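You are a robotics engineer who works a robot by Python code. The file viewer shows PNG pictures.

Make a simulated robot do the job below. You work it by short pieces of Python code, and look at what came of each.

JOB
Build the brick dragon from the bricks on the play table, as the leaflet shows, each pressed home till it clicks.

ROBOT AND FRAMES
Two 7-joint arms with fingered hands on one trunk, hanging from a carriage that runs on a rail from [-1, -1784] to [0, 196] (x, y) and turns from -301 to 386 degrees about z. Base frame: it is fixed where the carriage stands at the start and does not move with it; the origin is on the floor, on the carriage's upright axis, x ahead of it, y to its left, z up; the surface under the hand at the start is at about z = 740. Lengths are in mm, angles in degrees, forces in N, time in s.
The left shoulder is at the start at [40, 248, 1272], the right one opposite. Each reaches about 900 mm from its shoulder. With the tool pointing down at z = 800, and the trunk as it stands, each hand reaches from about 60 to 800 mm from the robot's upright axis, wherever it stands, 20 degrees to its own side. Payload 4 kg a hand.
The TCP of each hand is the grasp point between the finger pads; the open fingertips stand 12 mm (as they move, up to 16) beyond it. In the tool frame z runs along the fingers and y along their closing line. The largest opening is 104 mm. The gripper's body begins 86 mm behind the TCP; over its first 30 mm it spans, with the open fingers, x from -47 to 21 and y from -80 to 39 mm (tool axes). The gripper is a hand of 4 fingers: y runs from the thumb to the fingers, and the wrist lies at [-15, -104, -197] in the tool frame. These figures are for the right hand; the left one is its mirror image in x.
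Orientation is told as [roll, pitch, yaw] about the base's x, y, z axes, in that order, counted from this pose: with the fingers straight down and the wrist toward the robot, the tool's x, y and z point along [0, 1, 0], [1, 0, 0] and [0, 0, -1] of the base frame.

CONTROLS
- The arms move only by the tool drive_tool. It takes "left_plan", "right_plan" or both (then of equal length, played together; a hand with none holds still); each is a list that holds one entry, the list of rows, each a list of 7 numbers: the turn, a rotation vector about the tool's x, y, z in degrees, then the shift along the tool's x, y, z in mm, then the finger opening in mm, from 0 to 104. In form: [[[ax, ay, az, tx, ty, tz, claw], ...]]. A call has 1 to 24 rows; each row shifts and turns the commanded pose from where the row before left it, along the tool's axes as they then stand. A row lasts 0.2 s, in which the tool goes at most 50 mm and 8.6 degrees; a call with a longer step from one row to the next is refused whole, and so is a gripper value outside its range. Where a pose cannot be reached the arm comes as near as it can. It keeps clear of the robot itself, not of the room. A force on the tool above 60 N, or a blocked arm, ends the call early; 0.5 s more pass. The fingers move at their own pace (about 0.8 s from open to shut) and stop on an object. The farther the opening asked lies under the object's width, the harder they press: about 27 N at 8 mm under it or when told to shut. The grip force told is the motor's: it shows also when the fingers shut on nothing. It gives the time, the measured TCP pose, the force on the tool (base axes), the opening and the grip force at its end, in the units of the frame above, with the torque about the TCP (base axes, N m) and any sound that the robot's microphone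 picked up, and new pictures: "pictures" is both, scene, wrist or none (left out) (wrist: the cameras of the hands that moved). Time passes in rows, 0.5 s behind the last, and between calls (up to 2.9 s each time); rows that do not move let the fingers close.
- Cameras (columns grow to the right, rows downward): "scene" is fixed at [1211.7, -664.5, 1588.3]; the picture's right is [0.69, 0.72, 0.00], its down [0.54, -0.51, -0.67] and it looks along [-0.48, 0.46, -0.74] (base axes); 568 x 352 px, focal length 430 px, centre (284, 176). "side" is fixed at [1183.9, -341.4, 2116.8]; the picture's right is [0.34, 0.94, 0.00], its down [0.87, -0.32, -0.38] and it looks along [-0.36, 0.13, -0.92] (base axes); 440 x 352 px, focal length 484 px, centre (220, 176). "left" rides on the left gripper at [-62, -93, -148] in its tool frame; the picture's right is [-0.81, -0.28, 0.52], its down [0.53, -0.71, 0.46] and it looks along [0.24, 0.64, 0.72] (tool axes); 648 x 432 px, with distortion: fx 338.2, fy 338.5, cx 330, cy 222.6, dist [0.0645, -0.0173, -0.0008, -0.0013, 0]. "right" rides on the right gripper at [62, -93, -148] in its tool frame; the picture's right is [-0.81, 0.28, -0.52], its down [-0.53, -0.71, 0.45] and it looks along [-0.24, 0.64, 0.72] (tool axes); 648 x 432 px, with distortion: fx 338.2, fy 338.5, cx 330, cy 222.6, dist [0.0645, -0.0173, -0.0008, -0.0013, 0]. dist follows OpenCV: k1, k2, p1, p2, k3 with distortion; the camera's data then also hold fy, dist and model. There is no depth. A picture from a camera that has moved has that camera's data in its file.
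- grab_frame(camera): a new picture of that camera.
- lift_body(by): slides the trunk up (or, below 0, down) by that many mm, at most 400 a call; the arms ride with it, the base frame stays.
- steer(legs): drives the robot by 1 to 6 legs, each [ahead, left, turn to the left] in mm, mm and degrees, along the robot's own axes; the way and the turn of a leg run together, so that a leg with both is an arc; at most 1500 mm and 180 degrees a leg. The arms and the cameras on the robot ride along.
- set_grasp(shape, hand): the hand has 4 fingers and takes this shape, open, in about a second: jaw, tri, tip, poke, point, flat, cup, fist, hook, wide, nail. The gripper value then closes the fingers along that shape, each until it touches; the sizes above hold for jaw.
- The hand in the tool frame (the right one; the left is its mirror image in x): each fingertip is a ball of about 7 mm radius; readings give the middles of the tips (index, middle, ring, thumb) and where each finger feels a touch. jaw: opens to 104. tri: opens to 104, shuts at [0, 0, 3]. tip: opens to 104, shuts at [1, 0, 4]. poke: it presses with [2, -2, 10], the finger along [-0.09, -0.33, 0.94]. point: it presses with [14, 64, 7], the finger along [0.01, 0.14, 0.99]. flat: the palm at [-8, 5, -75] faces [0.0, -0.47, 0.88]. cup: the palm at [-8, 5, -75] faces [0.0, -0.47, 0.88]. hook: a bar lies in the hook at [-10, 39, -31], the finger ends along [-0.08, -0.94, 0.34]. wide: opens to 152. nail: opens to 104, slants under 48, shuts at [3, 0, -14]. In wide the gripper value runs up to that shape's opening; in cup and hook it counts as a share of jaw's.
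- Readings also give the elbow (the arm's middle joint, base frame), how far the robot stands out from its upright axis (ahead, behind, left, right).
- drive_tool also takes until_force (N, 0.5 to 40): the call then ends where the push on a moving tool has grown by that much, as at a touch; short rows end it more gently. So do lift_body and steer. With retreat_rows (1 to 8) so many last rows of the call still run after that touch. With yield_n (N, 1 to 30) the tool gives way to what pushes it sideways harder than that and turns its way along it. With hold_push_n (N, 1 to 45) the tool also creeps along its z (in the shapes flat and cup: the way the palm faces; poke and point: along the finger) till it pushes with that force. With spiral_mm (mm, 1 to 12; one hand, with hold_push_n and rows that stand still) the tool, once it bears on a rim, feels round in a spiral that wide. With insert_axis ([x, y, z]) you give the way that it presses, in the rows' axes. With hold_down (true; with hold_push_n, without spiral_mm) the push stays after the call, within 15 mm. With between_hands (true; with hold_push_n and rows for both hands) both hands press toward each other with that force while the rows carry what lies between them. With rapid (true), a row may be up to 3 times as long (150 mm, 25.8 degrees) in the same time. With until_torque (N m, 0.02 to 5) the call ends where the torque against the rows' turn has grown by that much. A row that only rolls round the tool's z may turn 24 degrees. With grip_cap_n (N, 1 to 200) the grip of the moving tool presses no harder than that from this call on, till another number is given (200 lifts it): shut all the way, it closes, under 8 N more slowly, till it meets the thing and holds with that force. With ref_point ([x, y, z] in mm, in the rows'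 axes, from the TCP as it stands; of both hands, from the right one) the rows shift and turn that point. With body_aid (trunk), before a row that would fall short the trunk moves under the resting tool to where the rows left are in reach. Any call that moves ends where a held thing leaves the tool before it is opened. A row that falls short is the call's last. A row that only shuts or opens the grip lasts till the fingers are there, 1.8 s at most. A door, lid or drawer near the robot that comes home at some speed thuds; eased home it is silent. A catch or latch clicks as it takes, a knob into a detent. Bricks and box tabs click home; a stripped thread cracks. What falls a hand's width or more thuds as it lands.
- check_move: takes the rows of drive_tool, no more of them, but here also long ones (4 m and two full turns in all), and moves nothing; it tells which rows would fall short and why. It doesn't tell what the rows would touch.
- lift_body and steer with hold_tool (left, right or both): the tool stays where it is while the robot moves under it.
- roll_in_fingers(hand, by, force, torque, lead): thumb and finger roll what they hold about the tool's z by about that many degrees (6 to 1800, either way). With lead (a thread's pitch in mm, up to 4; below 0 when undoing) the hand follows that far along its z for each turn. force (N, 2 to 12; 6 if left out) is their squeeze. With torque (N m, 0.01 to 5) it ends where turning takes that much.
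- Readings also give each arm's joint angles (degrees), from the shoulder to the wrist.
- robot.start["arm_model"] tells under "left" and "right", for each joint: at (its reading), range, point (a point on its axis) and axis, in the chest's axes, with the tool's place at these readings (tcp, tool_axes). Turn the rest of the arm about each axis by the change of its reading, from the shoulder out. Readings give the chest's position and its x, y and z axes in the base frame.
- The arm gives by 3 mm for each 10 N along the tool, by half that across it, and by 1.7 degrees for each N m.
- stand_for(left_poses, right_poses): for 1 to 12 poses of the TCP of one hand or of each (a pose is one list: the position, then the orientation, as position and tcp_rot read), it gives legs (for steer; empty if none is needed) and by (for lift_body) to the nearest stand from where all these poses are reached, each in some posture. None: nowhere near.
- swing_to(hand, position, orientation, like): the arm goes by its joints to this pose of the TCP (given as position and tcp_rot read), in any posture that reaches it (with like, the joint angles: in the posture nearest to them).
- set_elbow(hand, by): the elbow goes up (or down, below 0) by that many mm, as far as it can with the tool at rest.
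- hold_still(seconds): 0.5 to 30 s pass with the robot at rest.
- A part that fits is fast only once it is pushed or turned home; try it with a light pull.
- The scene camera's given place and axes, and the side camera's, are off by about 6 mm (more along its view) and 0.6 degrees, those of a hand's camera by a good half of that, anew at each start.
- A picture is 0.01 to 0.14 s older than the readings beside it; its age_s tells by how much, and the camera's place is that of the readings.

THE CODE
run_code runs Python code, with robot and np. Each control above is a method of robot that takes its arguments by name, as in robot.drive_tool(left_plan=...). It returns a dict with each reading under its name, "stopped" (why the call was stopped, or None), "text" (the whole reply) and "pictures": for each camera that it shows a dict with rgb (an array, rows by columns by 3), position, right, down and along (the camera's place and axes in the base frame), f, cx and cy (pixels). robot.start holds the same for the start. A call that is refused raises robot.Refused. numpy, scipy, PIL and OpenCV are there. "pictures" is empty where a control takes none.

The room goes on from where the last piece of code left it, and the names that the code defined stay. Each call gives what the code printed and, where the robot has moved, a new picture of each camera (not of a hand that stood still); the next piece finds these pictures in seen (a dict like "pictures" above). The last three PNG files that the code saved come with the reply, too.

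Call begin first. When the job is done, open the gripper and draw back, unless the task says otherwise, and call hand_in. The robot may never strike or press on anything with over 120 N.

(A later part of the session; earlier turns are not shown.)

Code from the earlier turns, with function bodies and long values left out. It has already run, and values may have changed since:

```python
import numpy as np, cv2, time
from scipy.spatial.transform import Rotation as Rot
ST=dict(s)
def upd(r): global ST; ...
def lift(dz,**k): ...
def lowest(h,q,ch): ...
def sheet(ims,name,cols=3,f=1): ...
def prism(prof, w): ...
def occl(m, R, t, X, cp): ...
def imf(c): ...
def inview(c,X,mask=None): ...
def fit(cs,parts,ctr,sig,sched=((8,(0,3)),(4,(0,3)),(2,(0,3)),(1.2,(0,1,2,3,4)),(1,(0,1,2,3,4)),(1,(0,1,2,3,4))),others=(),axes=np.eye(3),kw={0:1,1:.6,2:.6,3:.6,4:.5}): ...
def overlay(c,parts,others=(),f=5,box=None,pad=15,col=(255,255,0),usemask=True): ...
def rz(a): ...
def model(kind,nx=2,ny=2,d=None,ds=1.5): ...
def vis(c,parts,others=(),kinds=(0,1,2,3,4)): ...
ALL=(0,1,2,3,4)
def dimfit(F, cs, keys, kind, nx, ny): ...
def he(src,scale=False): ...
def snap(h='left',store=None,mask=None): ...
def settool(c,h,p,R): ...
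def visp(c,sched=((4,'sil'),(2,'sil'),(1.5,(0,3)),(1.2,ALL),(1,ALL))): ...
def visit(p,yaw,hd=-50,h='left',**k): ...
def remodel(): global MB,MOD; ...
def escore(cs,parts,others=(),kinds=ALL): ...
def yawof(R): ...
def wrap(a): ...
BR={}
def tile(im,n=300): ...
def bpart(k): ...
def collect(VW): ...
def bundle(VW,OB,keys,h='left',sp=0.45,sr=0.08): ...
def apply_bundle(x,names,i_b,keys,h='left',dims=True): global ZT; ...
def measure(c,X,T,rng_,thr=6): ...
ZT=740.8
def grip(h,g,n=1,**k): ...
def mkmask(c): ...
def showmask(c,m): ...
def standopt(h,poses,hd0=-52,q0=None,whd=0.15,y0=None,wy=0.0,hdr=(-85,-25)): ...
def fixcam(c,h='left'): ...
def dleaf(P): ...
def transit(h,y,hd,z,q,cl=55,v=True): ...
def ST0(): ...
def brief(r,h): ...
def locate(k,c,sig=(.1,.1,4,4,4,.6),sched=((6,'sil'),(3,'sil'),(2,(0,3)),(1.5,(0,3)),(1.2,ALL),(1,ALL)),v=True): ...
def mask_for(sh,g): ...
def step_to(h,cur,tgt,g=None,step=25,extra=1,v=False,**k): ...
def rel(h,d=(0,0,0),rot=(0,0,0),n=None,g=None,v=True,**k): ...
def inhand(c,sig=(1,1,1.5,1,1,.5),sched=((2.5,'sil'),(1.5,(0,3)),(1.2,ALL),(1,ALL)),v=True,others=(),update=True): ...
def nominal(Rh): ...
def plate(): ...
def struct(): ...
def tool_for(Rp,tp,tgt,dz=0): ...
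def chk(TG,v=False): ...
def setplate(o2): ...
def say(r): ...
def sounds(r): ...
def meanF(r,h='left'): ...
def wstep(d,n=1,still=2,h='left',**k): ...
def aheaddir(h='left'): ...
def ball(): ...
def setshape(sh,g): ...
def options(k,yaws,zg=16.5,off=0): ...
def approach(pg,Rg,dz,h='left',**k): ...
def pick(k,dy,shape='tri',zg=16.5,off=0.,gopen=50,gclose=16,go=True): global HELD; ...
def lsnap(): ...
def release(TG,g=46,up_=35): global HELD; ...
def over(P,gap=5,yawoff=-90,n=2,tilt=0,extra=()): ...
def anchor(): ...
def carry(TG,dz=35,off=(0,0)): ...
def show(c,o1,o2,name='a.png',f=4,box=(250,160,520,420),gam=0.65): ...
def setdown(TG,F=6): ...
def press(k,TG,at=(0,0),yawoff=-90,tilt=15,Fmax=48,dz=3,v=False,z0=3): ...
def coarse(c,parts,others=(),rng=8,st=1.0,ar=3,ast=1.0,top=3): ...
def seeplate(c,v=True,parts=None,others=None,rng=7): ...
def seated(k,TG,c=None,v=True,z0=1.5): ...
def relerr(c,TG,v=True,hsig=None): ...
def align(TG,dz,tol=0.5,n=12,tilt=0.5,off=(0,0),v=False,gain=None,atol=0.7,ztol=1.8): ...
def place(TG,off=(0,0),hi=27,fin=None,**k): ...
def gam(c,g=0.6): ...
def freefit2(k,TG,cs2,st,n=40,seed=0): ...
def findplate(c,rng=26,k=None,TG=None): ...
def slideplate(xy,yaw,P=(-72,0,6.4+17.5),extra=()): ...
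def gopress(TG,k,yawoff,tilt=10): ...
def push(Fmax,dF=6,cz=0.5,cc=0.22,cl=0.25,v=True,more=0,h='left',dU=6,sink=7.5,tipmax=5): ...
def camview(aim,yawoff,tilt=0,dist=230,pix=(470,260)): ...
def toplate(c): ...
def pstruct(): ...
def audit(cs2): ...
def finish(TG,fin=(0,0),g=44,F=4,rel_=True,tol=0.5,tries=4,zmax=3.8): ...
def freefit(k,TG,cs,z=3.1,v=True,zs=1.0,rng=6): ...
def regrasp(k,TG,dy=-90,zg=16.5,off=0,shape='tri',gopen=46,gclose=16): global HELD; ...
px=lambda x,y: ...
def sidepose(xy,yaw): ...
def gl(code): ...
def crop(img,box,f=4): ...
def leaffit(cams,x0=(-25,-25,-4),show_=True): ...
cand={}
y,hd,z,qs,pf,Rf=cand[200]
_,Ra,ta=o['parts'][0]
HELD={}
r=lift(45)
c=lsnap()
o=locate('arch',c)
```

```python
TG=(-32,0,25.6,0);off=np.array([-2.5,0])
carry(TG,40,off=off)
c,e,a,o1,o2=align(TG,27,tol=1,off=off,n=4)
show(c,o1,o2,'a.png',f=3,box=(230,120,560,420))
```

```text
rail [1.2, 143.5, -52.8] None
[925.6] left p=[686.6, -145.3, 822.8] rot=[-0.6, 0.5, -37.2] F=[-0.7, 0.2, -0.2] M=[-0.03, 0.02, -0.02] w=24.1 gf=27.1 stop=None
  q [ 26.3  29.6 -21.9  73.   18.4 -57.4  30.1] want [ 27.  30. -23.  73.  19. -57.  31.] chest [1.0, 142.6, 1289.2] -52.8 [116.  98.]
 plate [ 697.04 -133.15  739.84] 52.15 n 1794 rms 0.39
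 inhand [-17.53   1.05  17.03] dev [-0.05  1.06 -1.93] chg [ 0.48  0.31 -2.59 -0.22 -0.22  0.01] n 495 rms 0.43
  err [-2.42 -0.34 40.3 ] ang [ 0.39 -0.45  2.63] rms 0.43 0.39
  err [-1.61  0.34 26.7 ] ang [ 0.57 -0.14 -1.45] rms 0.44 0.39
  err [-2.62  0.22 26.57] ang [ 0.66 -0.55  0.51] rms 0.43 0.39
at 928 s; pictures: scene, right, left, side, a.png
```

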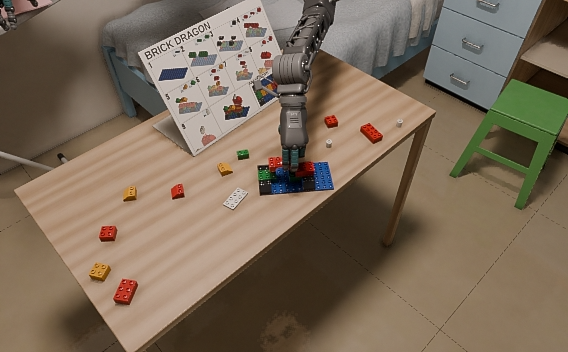

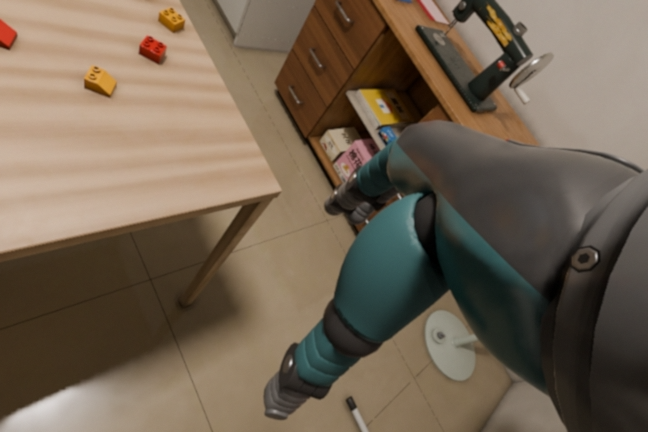

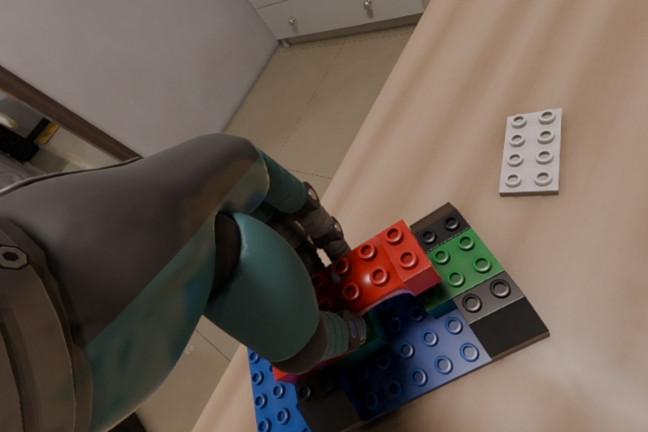

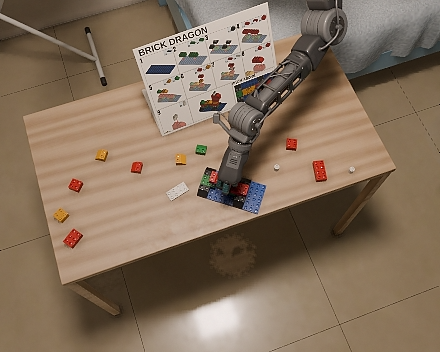

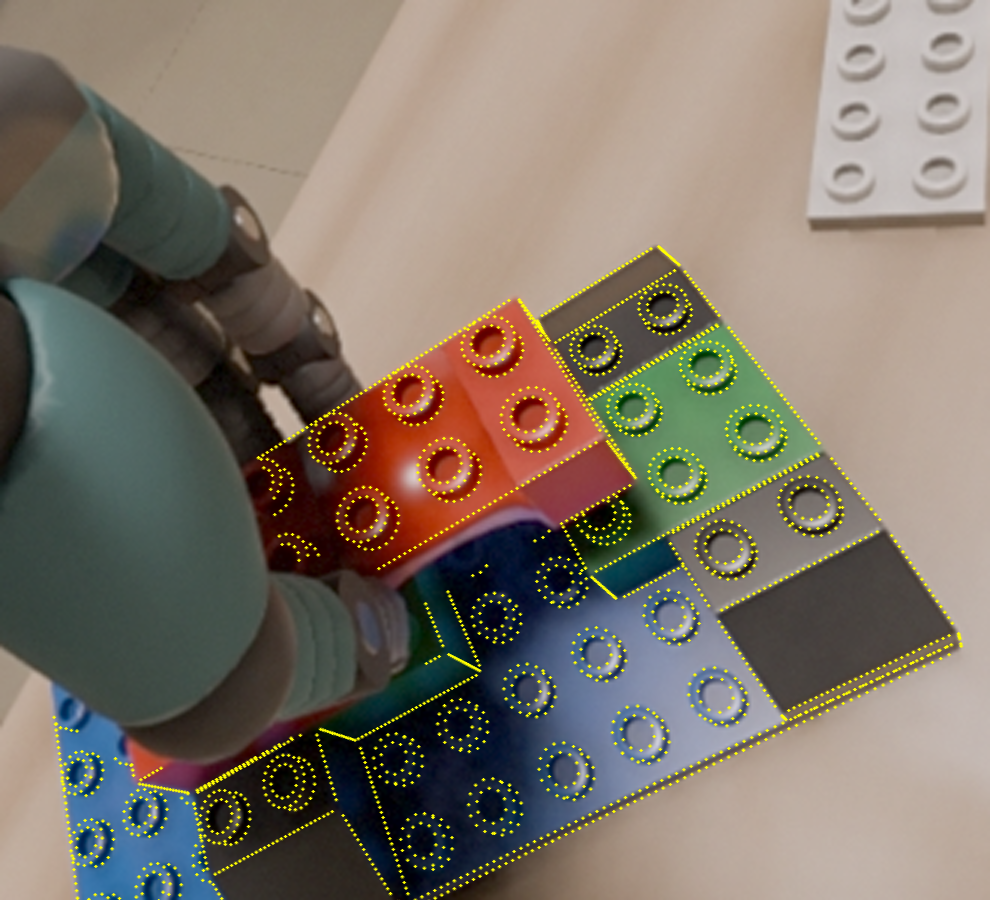

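```python
HELD['sig']=(.5,.5,2.5,1.2,1,.15);anchor()
r=upd(robot.lift_body(by=-float(e[2]-8),until_force=3));assert not r['stopped']
finish(TG,(-0.3,0))
```

```text
err [-2.28  0.15  7.85] ang [ 0.85 -1.15  0.93] rms 0.42 0.39
  err [-0.29 -0.18  7.94] ang [ 0.35 -0.71  0.49] rms 0.42 0.39
  down: True []
  now [-1.2  -0.06  3.59] ang [ 0.32 -0.15 -0.12] inhand [-16.58   0.16  17.16] plate [ 696.43 -132.38  740.66] 52.09 F [0.4, 0.6, 0.8] rms 0.4 0.39
  err [-1.7   0.43  7.07] ang [ 0.25 -0.26 -0.34] rms 0.42 0.39
  err [-0.59  0.22  7.31] ang [ 0.32 -0.28 -0.88] rms 0.44 0.39
  err [-0.46  0.92  8.48] ang [ 0.04  0.25 -2.45] rms 0.46 0.39
  err [-1.   -0.28  5.75] ang [-0.04  0.05  1.27] rms 0.47 0.39
  err [ 0.36 -0.34  5.76] ang [-0.07 -0.35  1.11] rms 0.46 0.39
  err [-1.36  0.34  6.36] ang [-0.23 -0.08  0.32] rms 0.47 0.39
  err [-0.5   0.21  6.43] ang [-0.27 -0.08  0.23] rms 0.45 0.39
  down: True []
  now [ 0.5  -0.55  2.01] ang [0.19 0.18 0.49] inhand [-16.41  -0.04  17.03] plate [ 696.49 -132.65  740.95] 52.16 F [-0.2, -0.1, 0.1] rms 0.46 0.4
  open 45.2 []
  seated arch [ 0.01 -0.01  3.01] ang [0.23 1.1  0.05] n 493 rms 0.43 0.39 plate [ 696.78 -133.2   741.38] 52.17
at 939 s; pictures: scene, right, left, side, b.png
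```

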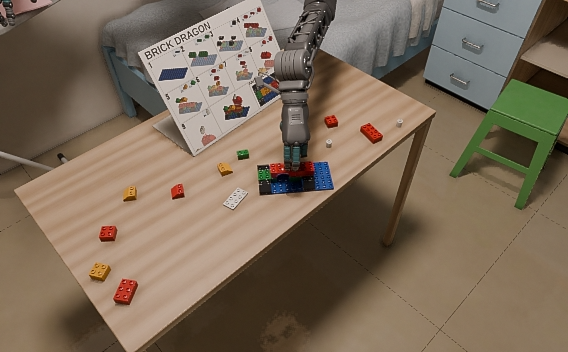

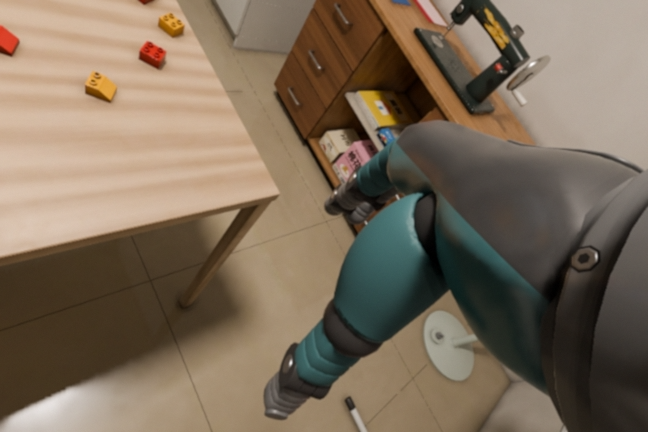

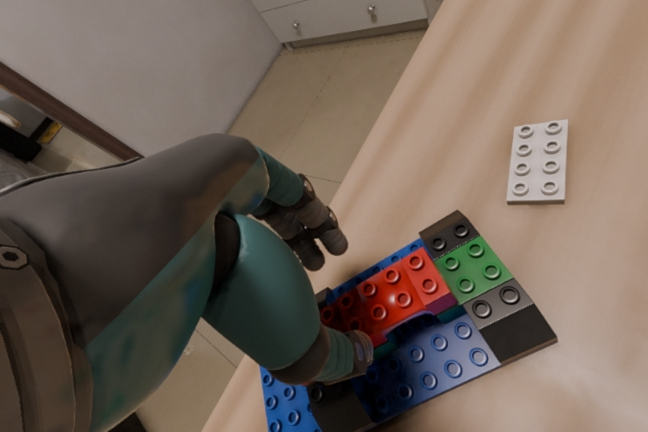

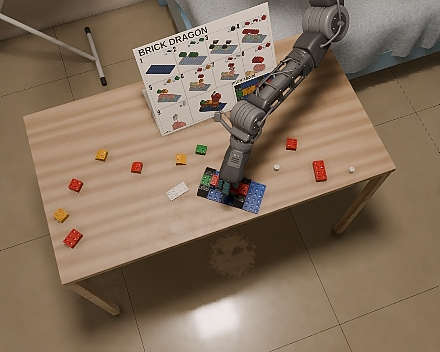

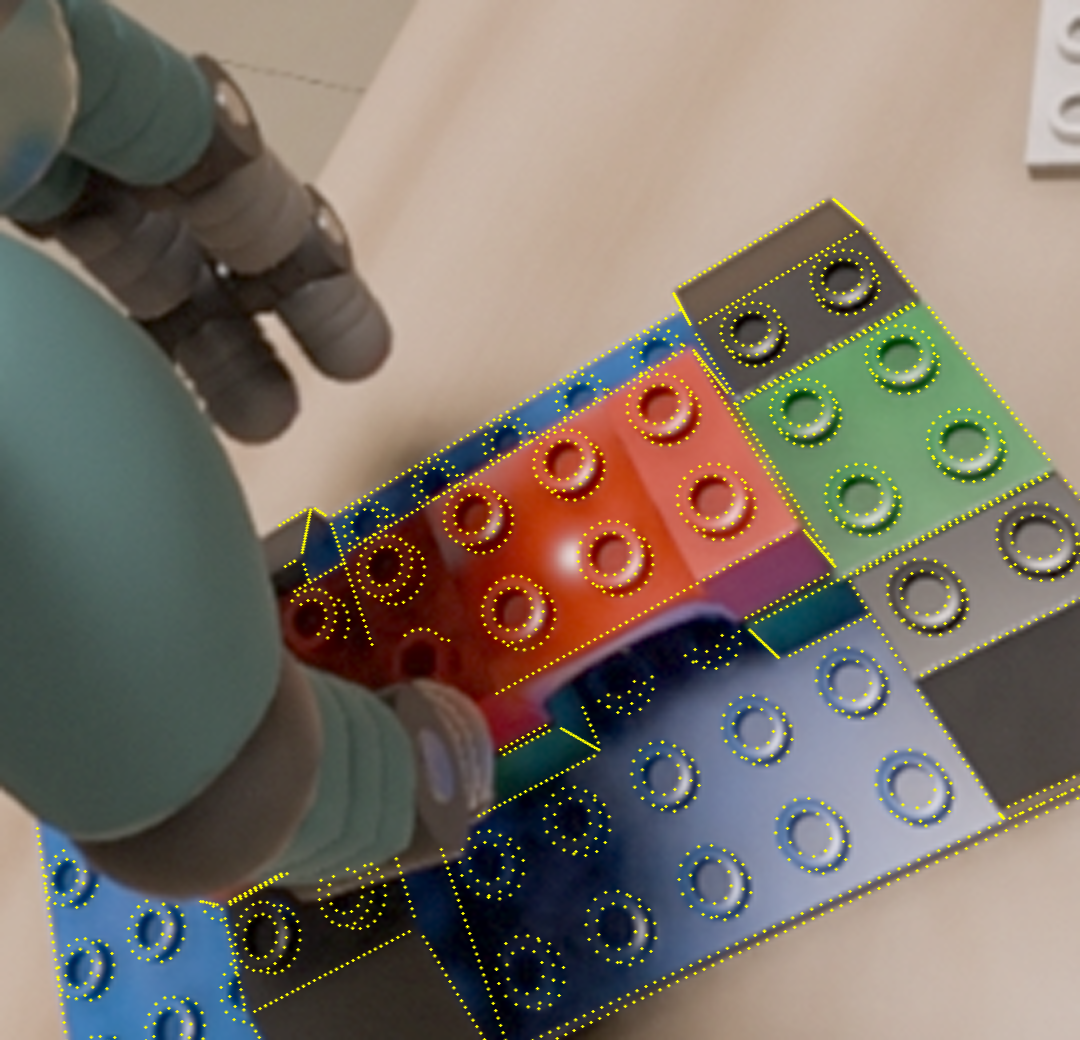

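```python
ck,c,e,a,o1,o2=press('arch',TG,v=True);print(ck);show(c,o1,o2,'b.png')
```

```text
ball [-0.01 -0.29 12.13] rms 0.44 clear [99. 76.]
   F [-0.22  0.03  3.04] moved [0.7 0.5 0.4] tip [-2.5, 0.3, 2.8] [] 
   F [1.14 0.96 4.81] moved [ 0.4  0.1 -2.4] tip [-2.4, 1.5, 2.9] [] 
   F [1.57 0.24 6.37] moved [-0.5 -0.5 -1. ] tip [-2.4, 1.5, 2.9] [] 
   F [ 1.39 -0.14 10.31] moved [-0.1 -0.5 -2.9] tip [-2.4, 1.5, 2.9] [] 
   F [ 0.29  0.59 13.96] moved [ 0.4 -0.4 -4.1] tip [-3.3, -1.0, 2.6] ['heard: click'] 
   F [-0.64  0.45  9.64] moved [-0.2 -0.6 -3.3] tip [-2.6, 2.2, 3.4] [] 
   F [ 0.59 -0.85  5.16] moved [ 0.1 -1.1 -3.1] tip [-2.3, 0.9, 3.5] [] 
   F [ 0.76 -0.08  1.12] moved [-0.6 -0.6 -3.7] tip [-3.0, -2.2, 1.9] [] 
  push: peak [ 0.29  0.59 13.96] moved [ 0.4 -0.4 -4.1] end [-0.6 -0.6 -3.7] heard ['heard: click'] 
  seated arch [ 0.01 -0.01  0.06] ang [-0.05  0.11 -0.16] n 474 rms 0.33 0.4 plate [ 693.14 -131.49  741.22] 51.3
True
at 953 s; pictures: scene, right, left, side, b.png
```

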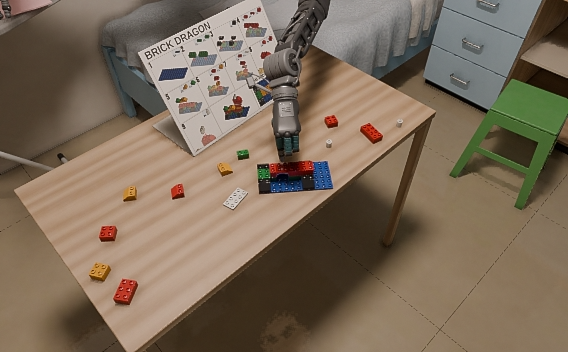

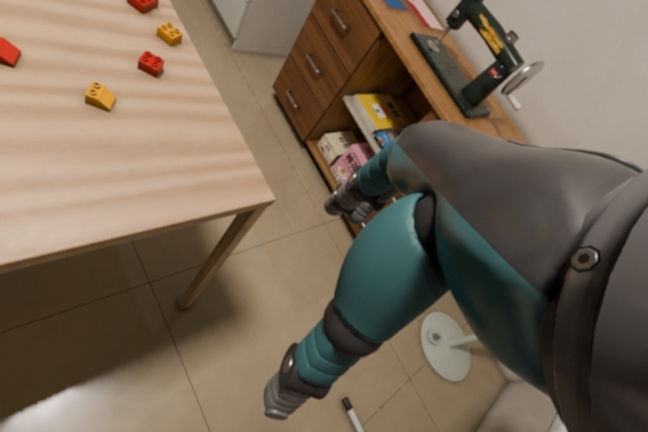

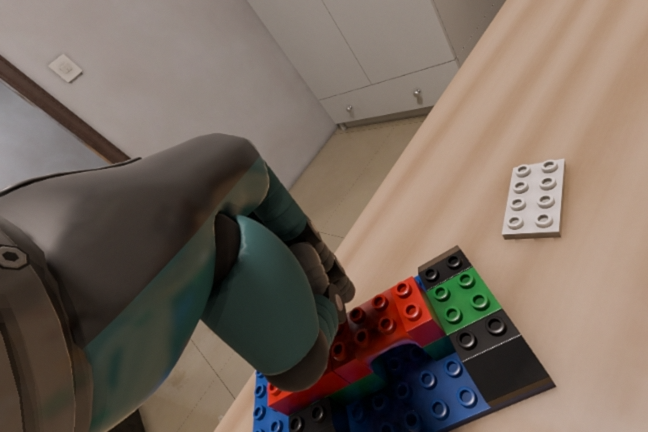

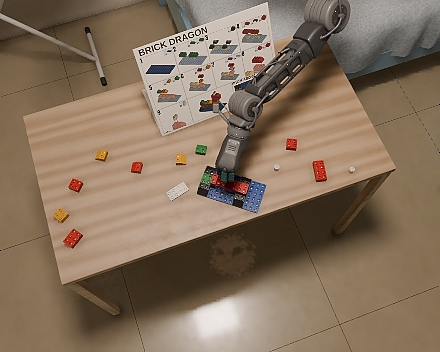

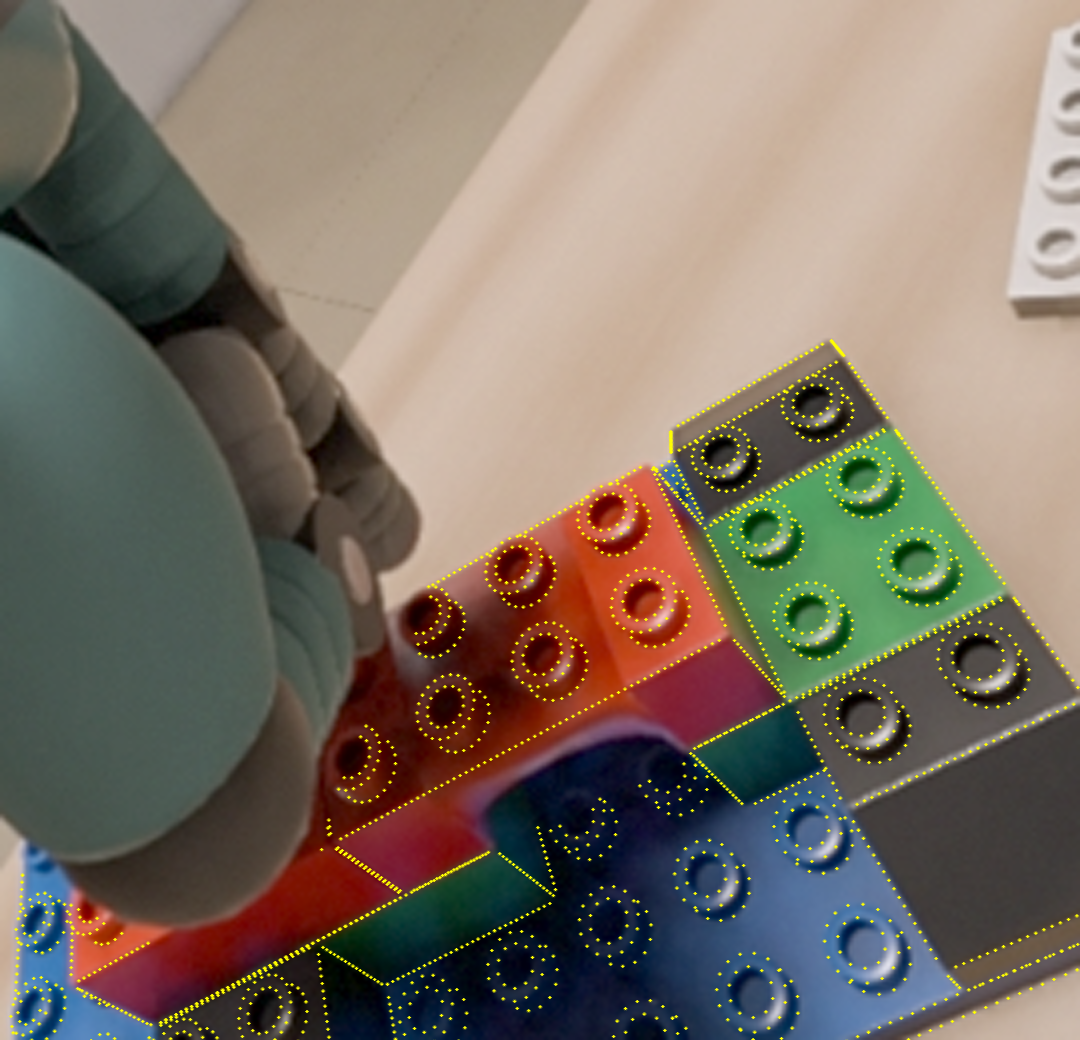

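```python
options('r22a',(-90,0,-180));options('r22b',(0,-90,90))
```

```text
r22a -90 -41 stand -224 -57 1363 [ 20.  23. -40.  68.  -0. -48.  58.] 3.7 [60. 32.]
r22a 0 49 stand -752 -52 1515 [-17.  33. -22.  65.  -7. -59. 134.] 2.9 [235.  32.]
r22a -180 -131 stand -322 -54 1316 [ 19.  28. -20.  66.  71. -70. -82.] 6.2 [60. 32.]
r22b 0 -26 stand 185 -49 1434 [  1.  31. -23.  68.  -1. -32.  55.] 3.8 [120.  32.]
r22b -90 -116 stand 185 -47 1304 [ 13.  33.  -6.  66.  72. -74. -87.] 7.4 [152.  32.]
r22b 90 64 stand -67 -51 1454 [ -8.  36. -15.  64.   5. -71. 127.] 3.1 [124.  32.]
at 953 s; pictures: none, as the robot has not moved
```

```python
def okgrip(lo=21,hi=28):
    w_,f_=ST['left_gripper_width'],ST['left_gripper_force'];assert lo<w_<hi and f_>18,(w_,f_)
    dv=Rot.from_matrix(HELD['R']@HELD['Rn'].T).as_rotvec(degrees=True);assert np.abs(dv).max()<6,dv
pick('r22b',0);okgrip();print(HELD['Rn'])
```

```text
rail [-2.3, 187.1, -48.7] None
[960.3] left p=[617.3, 97.6, 799.5] rot=[0.3, 0.0, -26.2] F=[0.1, 0.6, -1.0] M=[0.0, 0.04, -0.01] w=0.1 gf=0.0 stop=None
  q [ -2.   35.3 -21.6  78.9   2.4 -39.3  54.5] want [ -2.  35. -21.  79.   3. -39.  54.] chest [0.4, 183.6, 1431.1] -48.7 [140.  74.]
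r22b [617.18  97.26 740.17] -26.25 x [ 0.02  0.02  0.23  0.08 -0.14 -0.57] n 309 rms 0.33 in tool [-0.44 -0.06 58.02]
   to go [-0.35  0.92  9.73] rms 0.31
   to go [ 0.1  -0.32  9.44] rms 0.33
r22b [616.96  97.24 740.16] -26.2 x [ 0.03 -0.   -0.   -0.17 -0.2  -0.57] n 258 rms 0.33 in tool [ 0.05 -0.   16.79]
  [968.1] z=756.5 F=[0.8, 0.5, 0.8] M=[-0.02, -0.03, 0.0] w=20.1 gf=17.9 touch=[[-10.5, 13.6, 4.0], [9.5, 13.4, 3.9], None, [0.4, -17.4, 2.9]] []
 inhand [ 0.24 -1.38 16.89] dev [0.1  0.48 1.25] chg [ 0.2   0.24  1.39  0.13 -1.33  0.1 ] n 211 rms 0.32
  [969.2] z=793.0 F=[0.3, -1.2, -0.5] M=[0.0, 0.02, -0.02] w=21.7 gf=22.1 touch=[[-9.6, 13.4, 4.2], [9.3, 14.2, 3.8], None, [-0.7, -17.5, 2.7]] []
 inhand [ 0.56 -1.44 16.93] dev [0.39 0.72 0.26] chg [ 0.28  0.24 -0.99  0.29  0.01  0.05] n 220 rms 0.29
[[ 0.  1. -0.]
 [ 1. -0. -0.]
 [-0. -0. -1.]]
at 969 s; pictures: scene, right, left, side, a.png
```

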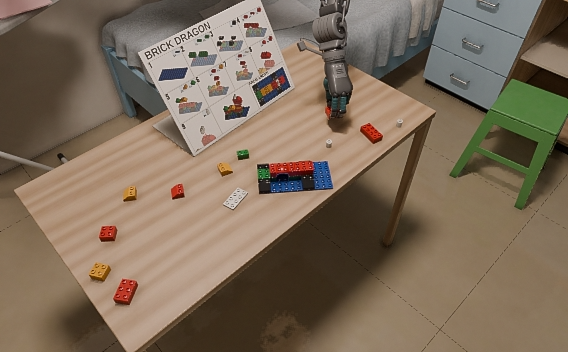

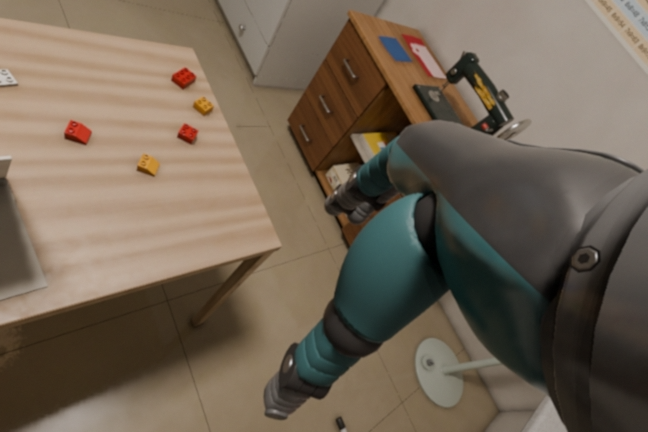

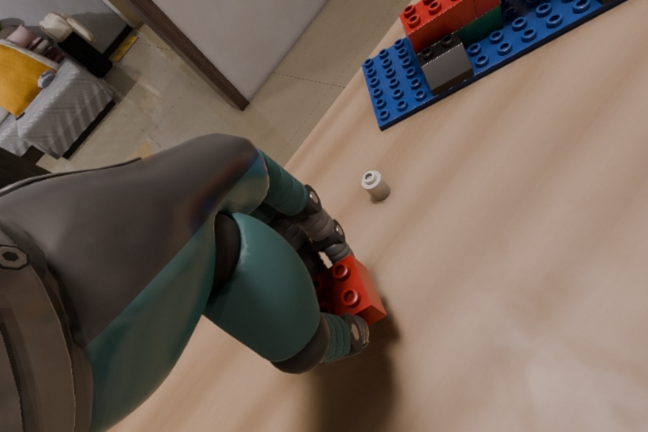

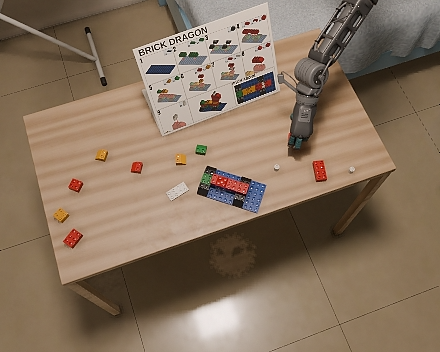

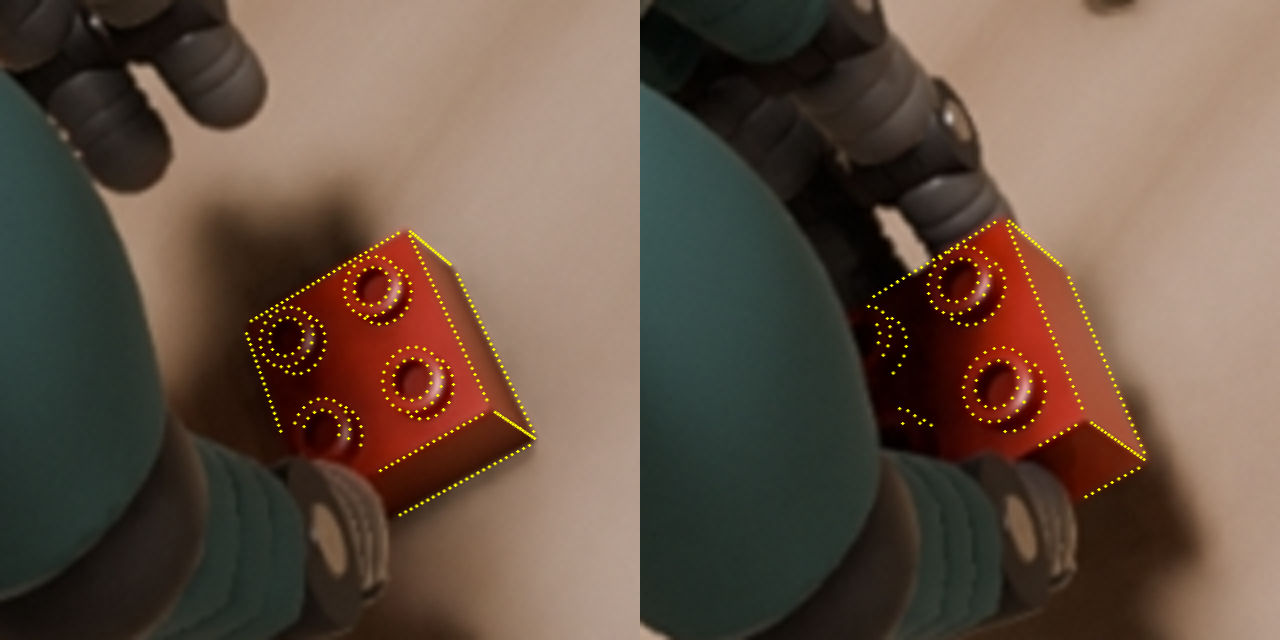

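```python
HELD['sig']=(.5,.5,2,1.2,1,.15)
TG=(-80,0,25.6,-90)
place(TG,off=(-2.5,0))
```

```text
rail [-1.2, 138.4, -55.1] None
[978.1] left p=[641.0, -198.1, 824.1] rot=[-0.8, -0.6, -38.3] F=[0.4, 0.2, 1.0] M=[-0.01, 0.05, 0.0] w=21.8 gf=19.2 stop=None
  q [ 26.9  29.8 -28.2  75.9  15.1 -58.5  39.2] want [ 27.  29. -27.  76.  15. -59.  38.] chest [-1.0, 139.6, 1290.8] -55.1 [107.  98.]
 plate [ 693.33 -132.03  740.5 ] 51.44 n 1715 rms 0.4
 inhand [ 0.68 -1.65 16.95] dev [ 0.43  0.7  -0.23] chg [ 0.04 -0.02 -0.49  0.14 -0.19  0.02] n 201 rms 0.29
  err [-3.44  1.24 40.46] ang [-0.28  0.02  0.46] rms 0.28 0.39
  err [-2.76  1.23 26.72] ang [-0.22 -0.02 -0.04] rms 0.29 0.39
  err [-2.88 -0.15 25.76] ang [-0.19  0.02 -0.05] rms 0.28 0.39
  err [-2.79 -0.11  8.27] ang [-0.21 -0.03 -0.04] rms 0.3 0.4
  err [-1.7  -0.3   8.21] ang [-0.31 -0.25 -0.05] rms 0.3 0.42
  err [-0.48 -0.19  8.17] ang [-0.25  0.04 -0.15] rms 0.28 0.39
  down: True []
  now [ 0.28 -0.34  2.74] ang [-0.2  -0.34 -0.02] inhand [ 0.88 -1.77 16.94] plate [ 693.85 -131.55  740.59] 51.41 F [-1.0, 0.3, 0.4] rms 0.31 0.4
  open 44.4 []
  seated r22b [0.03 0.01 3.15] ang [-0.26 -0.2  -0.06] n 290 rms 0.35 0.41 plate [ 693.13 -132.84  740.98] 51.35
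at 986 s; pictures: scene, right, left, side, b.png
```

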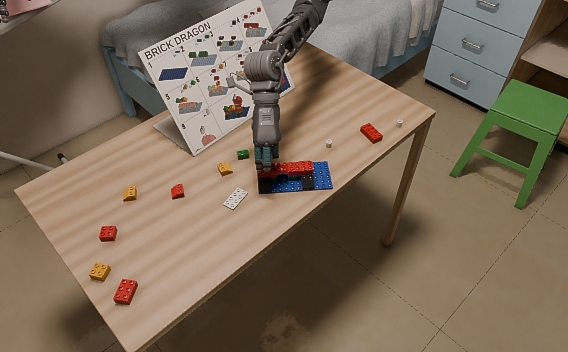

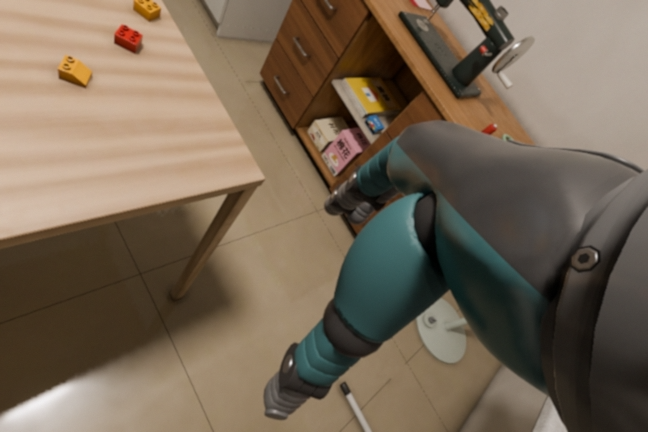

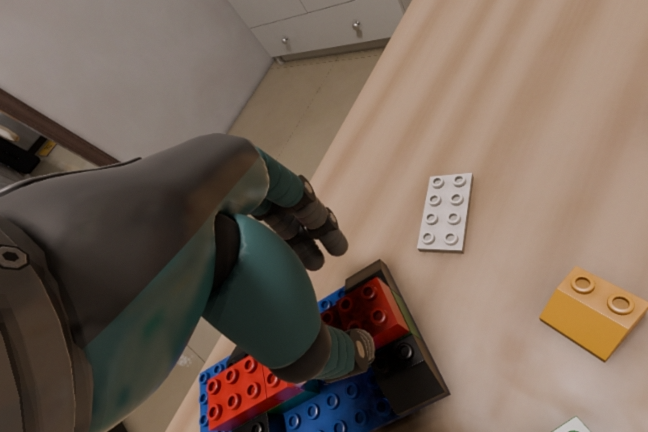

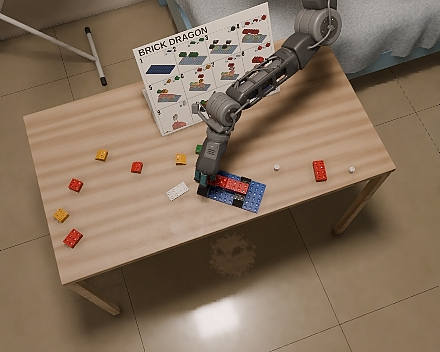

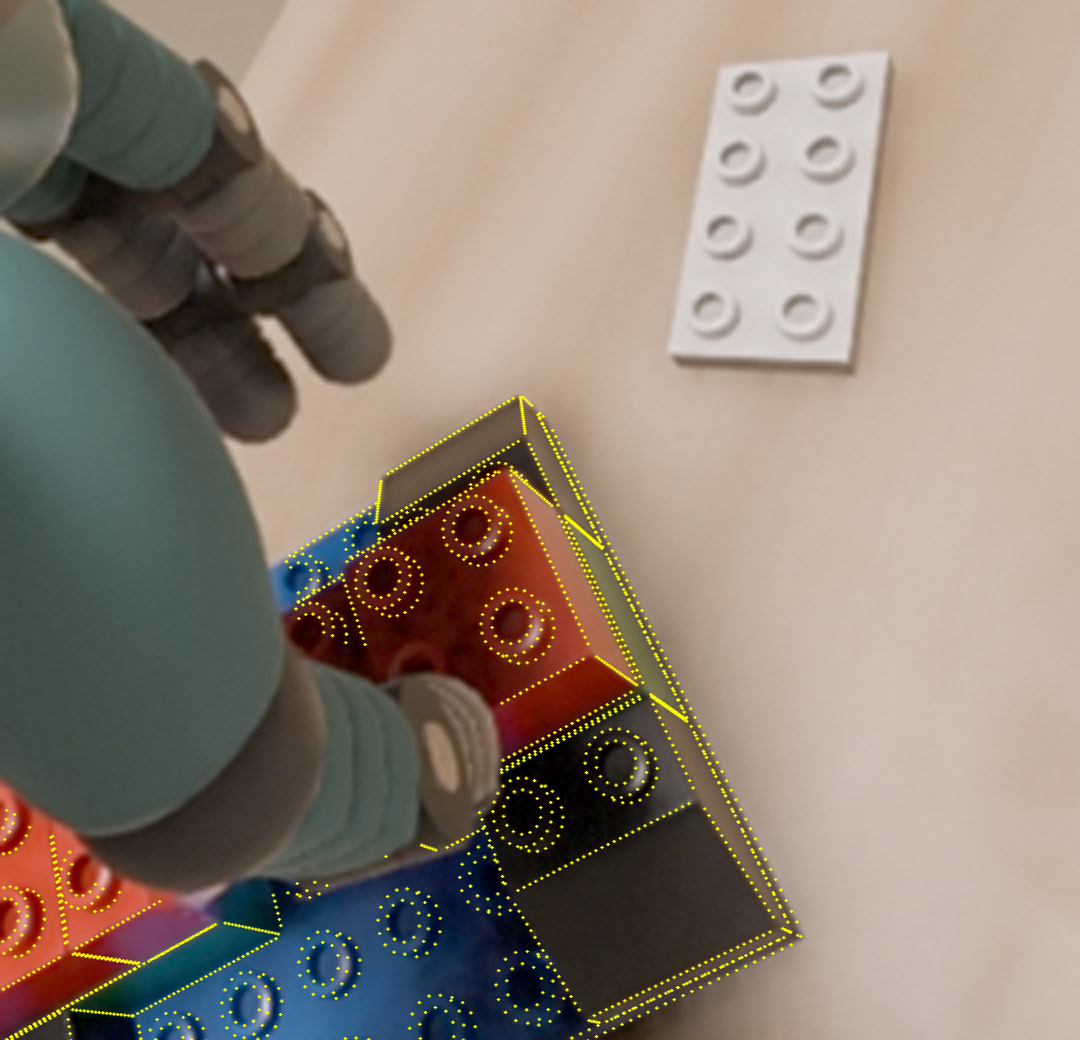

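```python
ck,c,e,a,o1,o2=press('r22b',TG,v=True);print(ck);show(c,o1,o2,'b.png')
for k_ in('ys1','ys2','gs'):options(k_,(-90,90),13,-0.3)
```

```text
ball [-0.54  0.3  11.55] rms 0.39 clear [98. 75.]
   F [-1.04  0.44  1.87] moved [-0.5  0.  -0.5] tip [-1.9, 1.6, 3.4] [] 
   F [-0.36 -0.03  5.87] moved [ 1.7 -0.3 -0.7] tip [-1.8, 3.2, 3.9] [] 
   F [ 1.17 -0.55  9.23] moved [ 2.1  0.2 -1.3] tip [-2.3, 2.3, 3.5] [] 
   F [ 2.47 -1.85  9.78] moved [ 1.  -0.8 -3.3] tip [-2.8, -0.8, 2.2] [] 
   F [ 2.96 -0.89 13.53] moved [ 2.6  0.3 -3.3] tip [-2.7, -1.8, 2.0] [] 
   F [ 1.45  2.17 19.37] moved [ 2.5  0.5 -3.6] tip [-3.2, -1.4, 1.7] ['heard: click'] 
   F [ 2.23 -0.11 13.59] moved [ 2.1  0.8 -3.5] tip [-1.9, -1.2, 3.2] [] 
   F [-0.88  0.48 11.06] moved [ 2.5  0.6 -3.5] tip [-3.2, -1.1, 1.6] [] 
   F [-1.99  0.87  6.05] moved [ 2.   0.9 -3.9] tip [-2.3, 3.4, 4.2] [] 
   F [-0.15  0.18  0.97] moved [ 2.   1.  -2.1] tip [-0.6, 5.0, 4.2] [] 
  push: peak [ 1.45  2.17 19.37] moved [ 2.5  0.5 -3.6] end [ 2.   1.  -2.1] heard ['heard: click'] 
  seated r22b [0.01 0.   0.01] ang [ 0.02 -0.29 -0.04] n 314 rms 0.36 0.42 plate [ 697.55 -133.87  740.81] 52.33
True
ys1 -90 147 stand -409 -60 1423 [   9.   38.  -39.   66.   66.  -87. -147.] 10.0 [138.  29.]
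ys1 90 -33 stand -503 -62 1537 [-18.  40. -48.  66. -53. -34. 135.] 10.6 [60. 29.]
ys2 -90 -17 stand -18 -56 1424 [ 11.  26. -39.  67. -11. -52.  85.] 3.5 [42. 29.]
ys2 90 163 stand -226 -59 1372 [   7.   48.  -28.   63.   78.  -89. -147.] 12.5 [42. 29.]
gs -90 61 stand -380 -51 1501 [-17.  34. -18.  64.  -0. -63. 136.] 2.9 [60. 29.]
gs 90 -119 stand 111 -54 1290 [ 21.  26. -19.  67.  65. -66. -70.] 5.5 [53. 29.]
at 1003 s; pictures: scene, right, left, side, b.png
```

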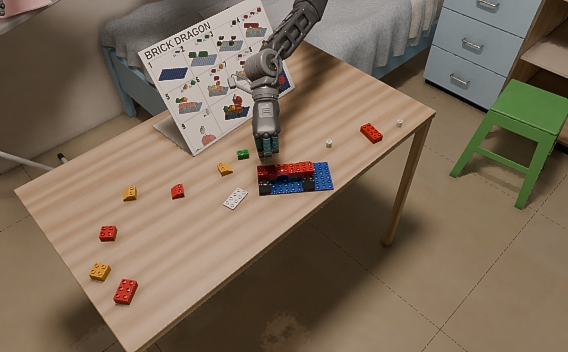

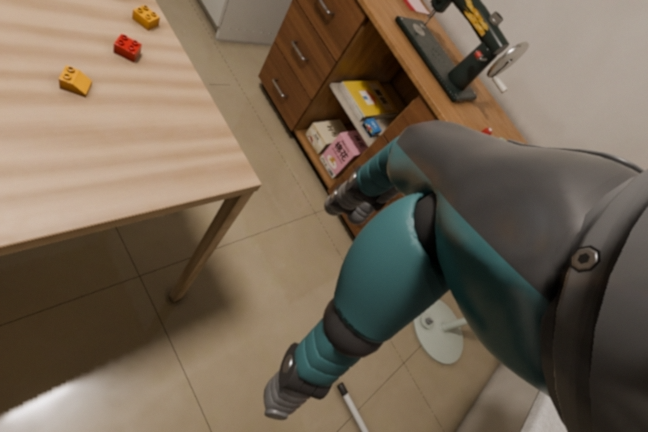

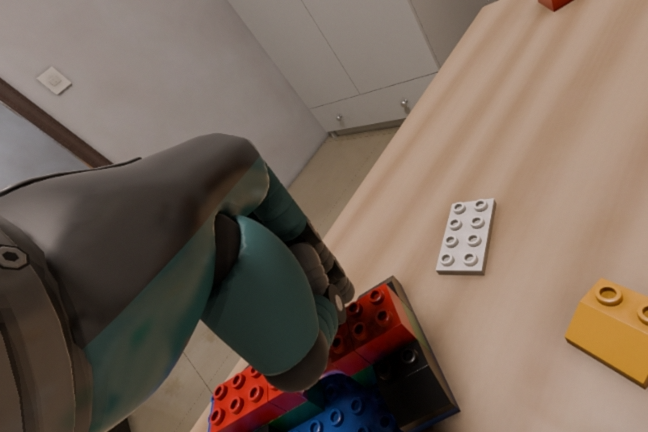

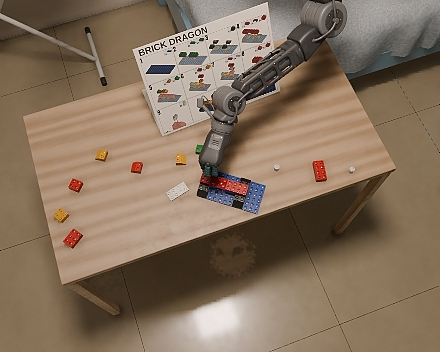

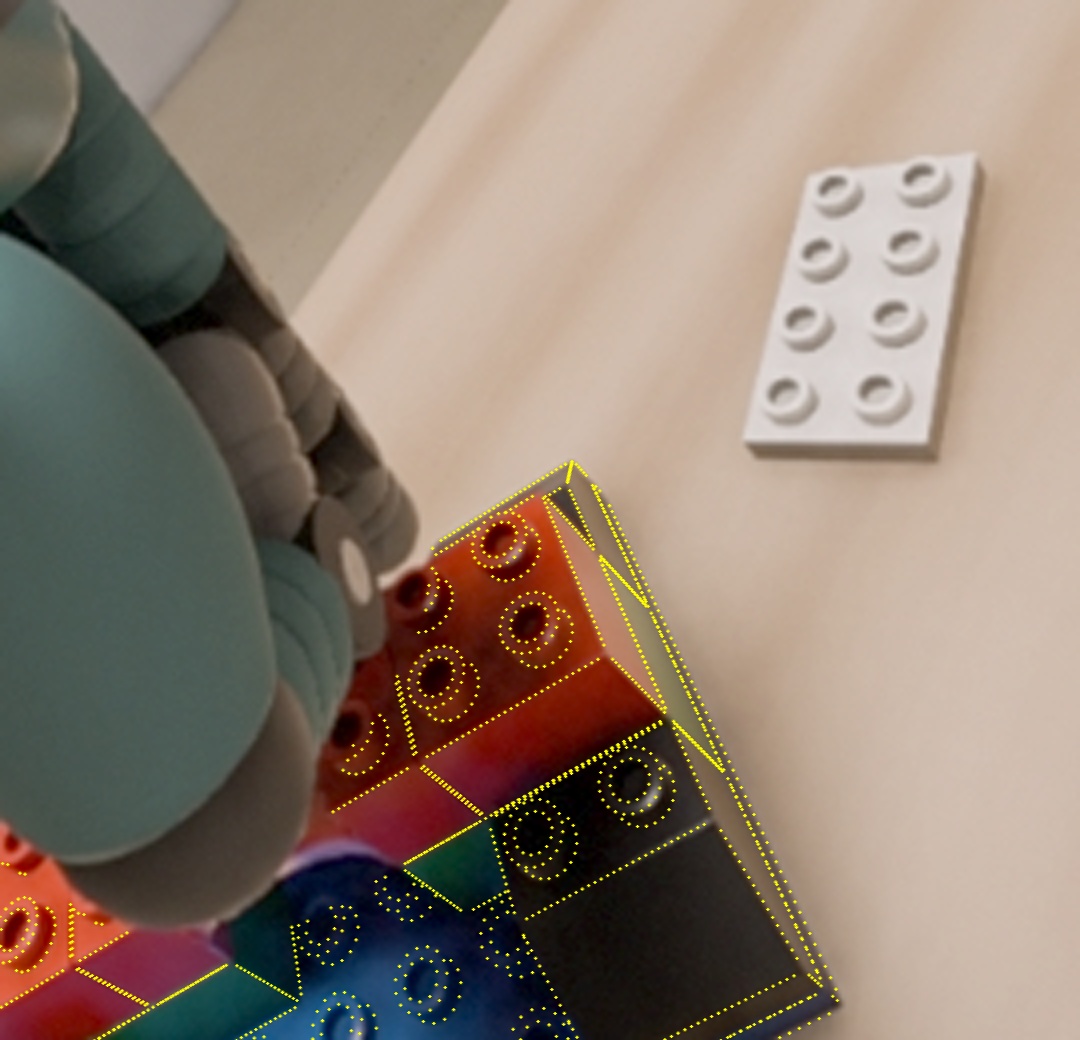

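```python
pick('ys2',-90,zg=13,off=-0.3,gopen=46);okgrip(19,28);print(HELD['Rn'])
```

```text
rail [-1.7, -15.1, -54.9] None
[1010.4] left p=[548.6, -248.8, 801.1] rot=[-0.1, -0.2, -16.9] F=[-0.3, 0.3, -0.2] M=[0.01, -0.01, 0.04] w=0.0 gf=0.1 stop=None
  q [  9.2  27.2 -34.7  77.   -9.7 -58.5  79.5] want [ 10.  28. -37.  77.  -8. -59.  81.] chest [0.9, -14.3, 1425.2] -54.8 [66. 77.]
ys2 [ 548.46 -245.94  740.67] 73.02 x [-0.01  0.    0.08  0.62  1.53 -0.06] n 262 rms 0.3 in tool [ 1.98 -0.1  59.97]
   to go [0.35 0.77 8.2 ] rms 0.29
ys2 [ 547.47 -246.58  740.76] 73.38 x [-0.    0.    0.14 -0.28  0.41  0.03] n 177 rms 0.28 in tool [ 0.37 -0.28 12.  ]
  [1017.5] z=753.3 F=[0.0, 0.9, 0.5] M=[0.0, 0.0, -0.04] w=23.3 gf=26.1 touch=[[-9.0, 16.5, 4.1], [8.3, 15.6, 4.0], None, [0.9, -14.6, 2.7]] []
 inhand [ 0.4   0.8  11.96] dev [ 0.11 -0.18  0.49] chg [ 0.26 -0.09  0.82  0.04  1.12 -0.04] n 224 rms 0.31
  [1018.6] z=788.1 F=[-0.1, 0.5, -0.4] M=[0.02, -0.03, -0.03] w=22.6 gf=22.8 touch=[[-8.9, 15.6, 4.2], [7.8, 16.5, 4.2], None, [0.4, -15.3, 3.0]] []
 inhand [ 0.35  0.45 12.02] dev [ 0.59 -0.39  2.19] chg [ 0.49 -0.21  1.7   0.01 -0.29  0.05] n 241 rms 0.26
[[ 1. -0.  0.]
 [-0. -1. -0.]
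 [ 0.  0. -1.]]
at 1019 s; pictures: scene, right, left, side, a.png
```

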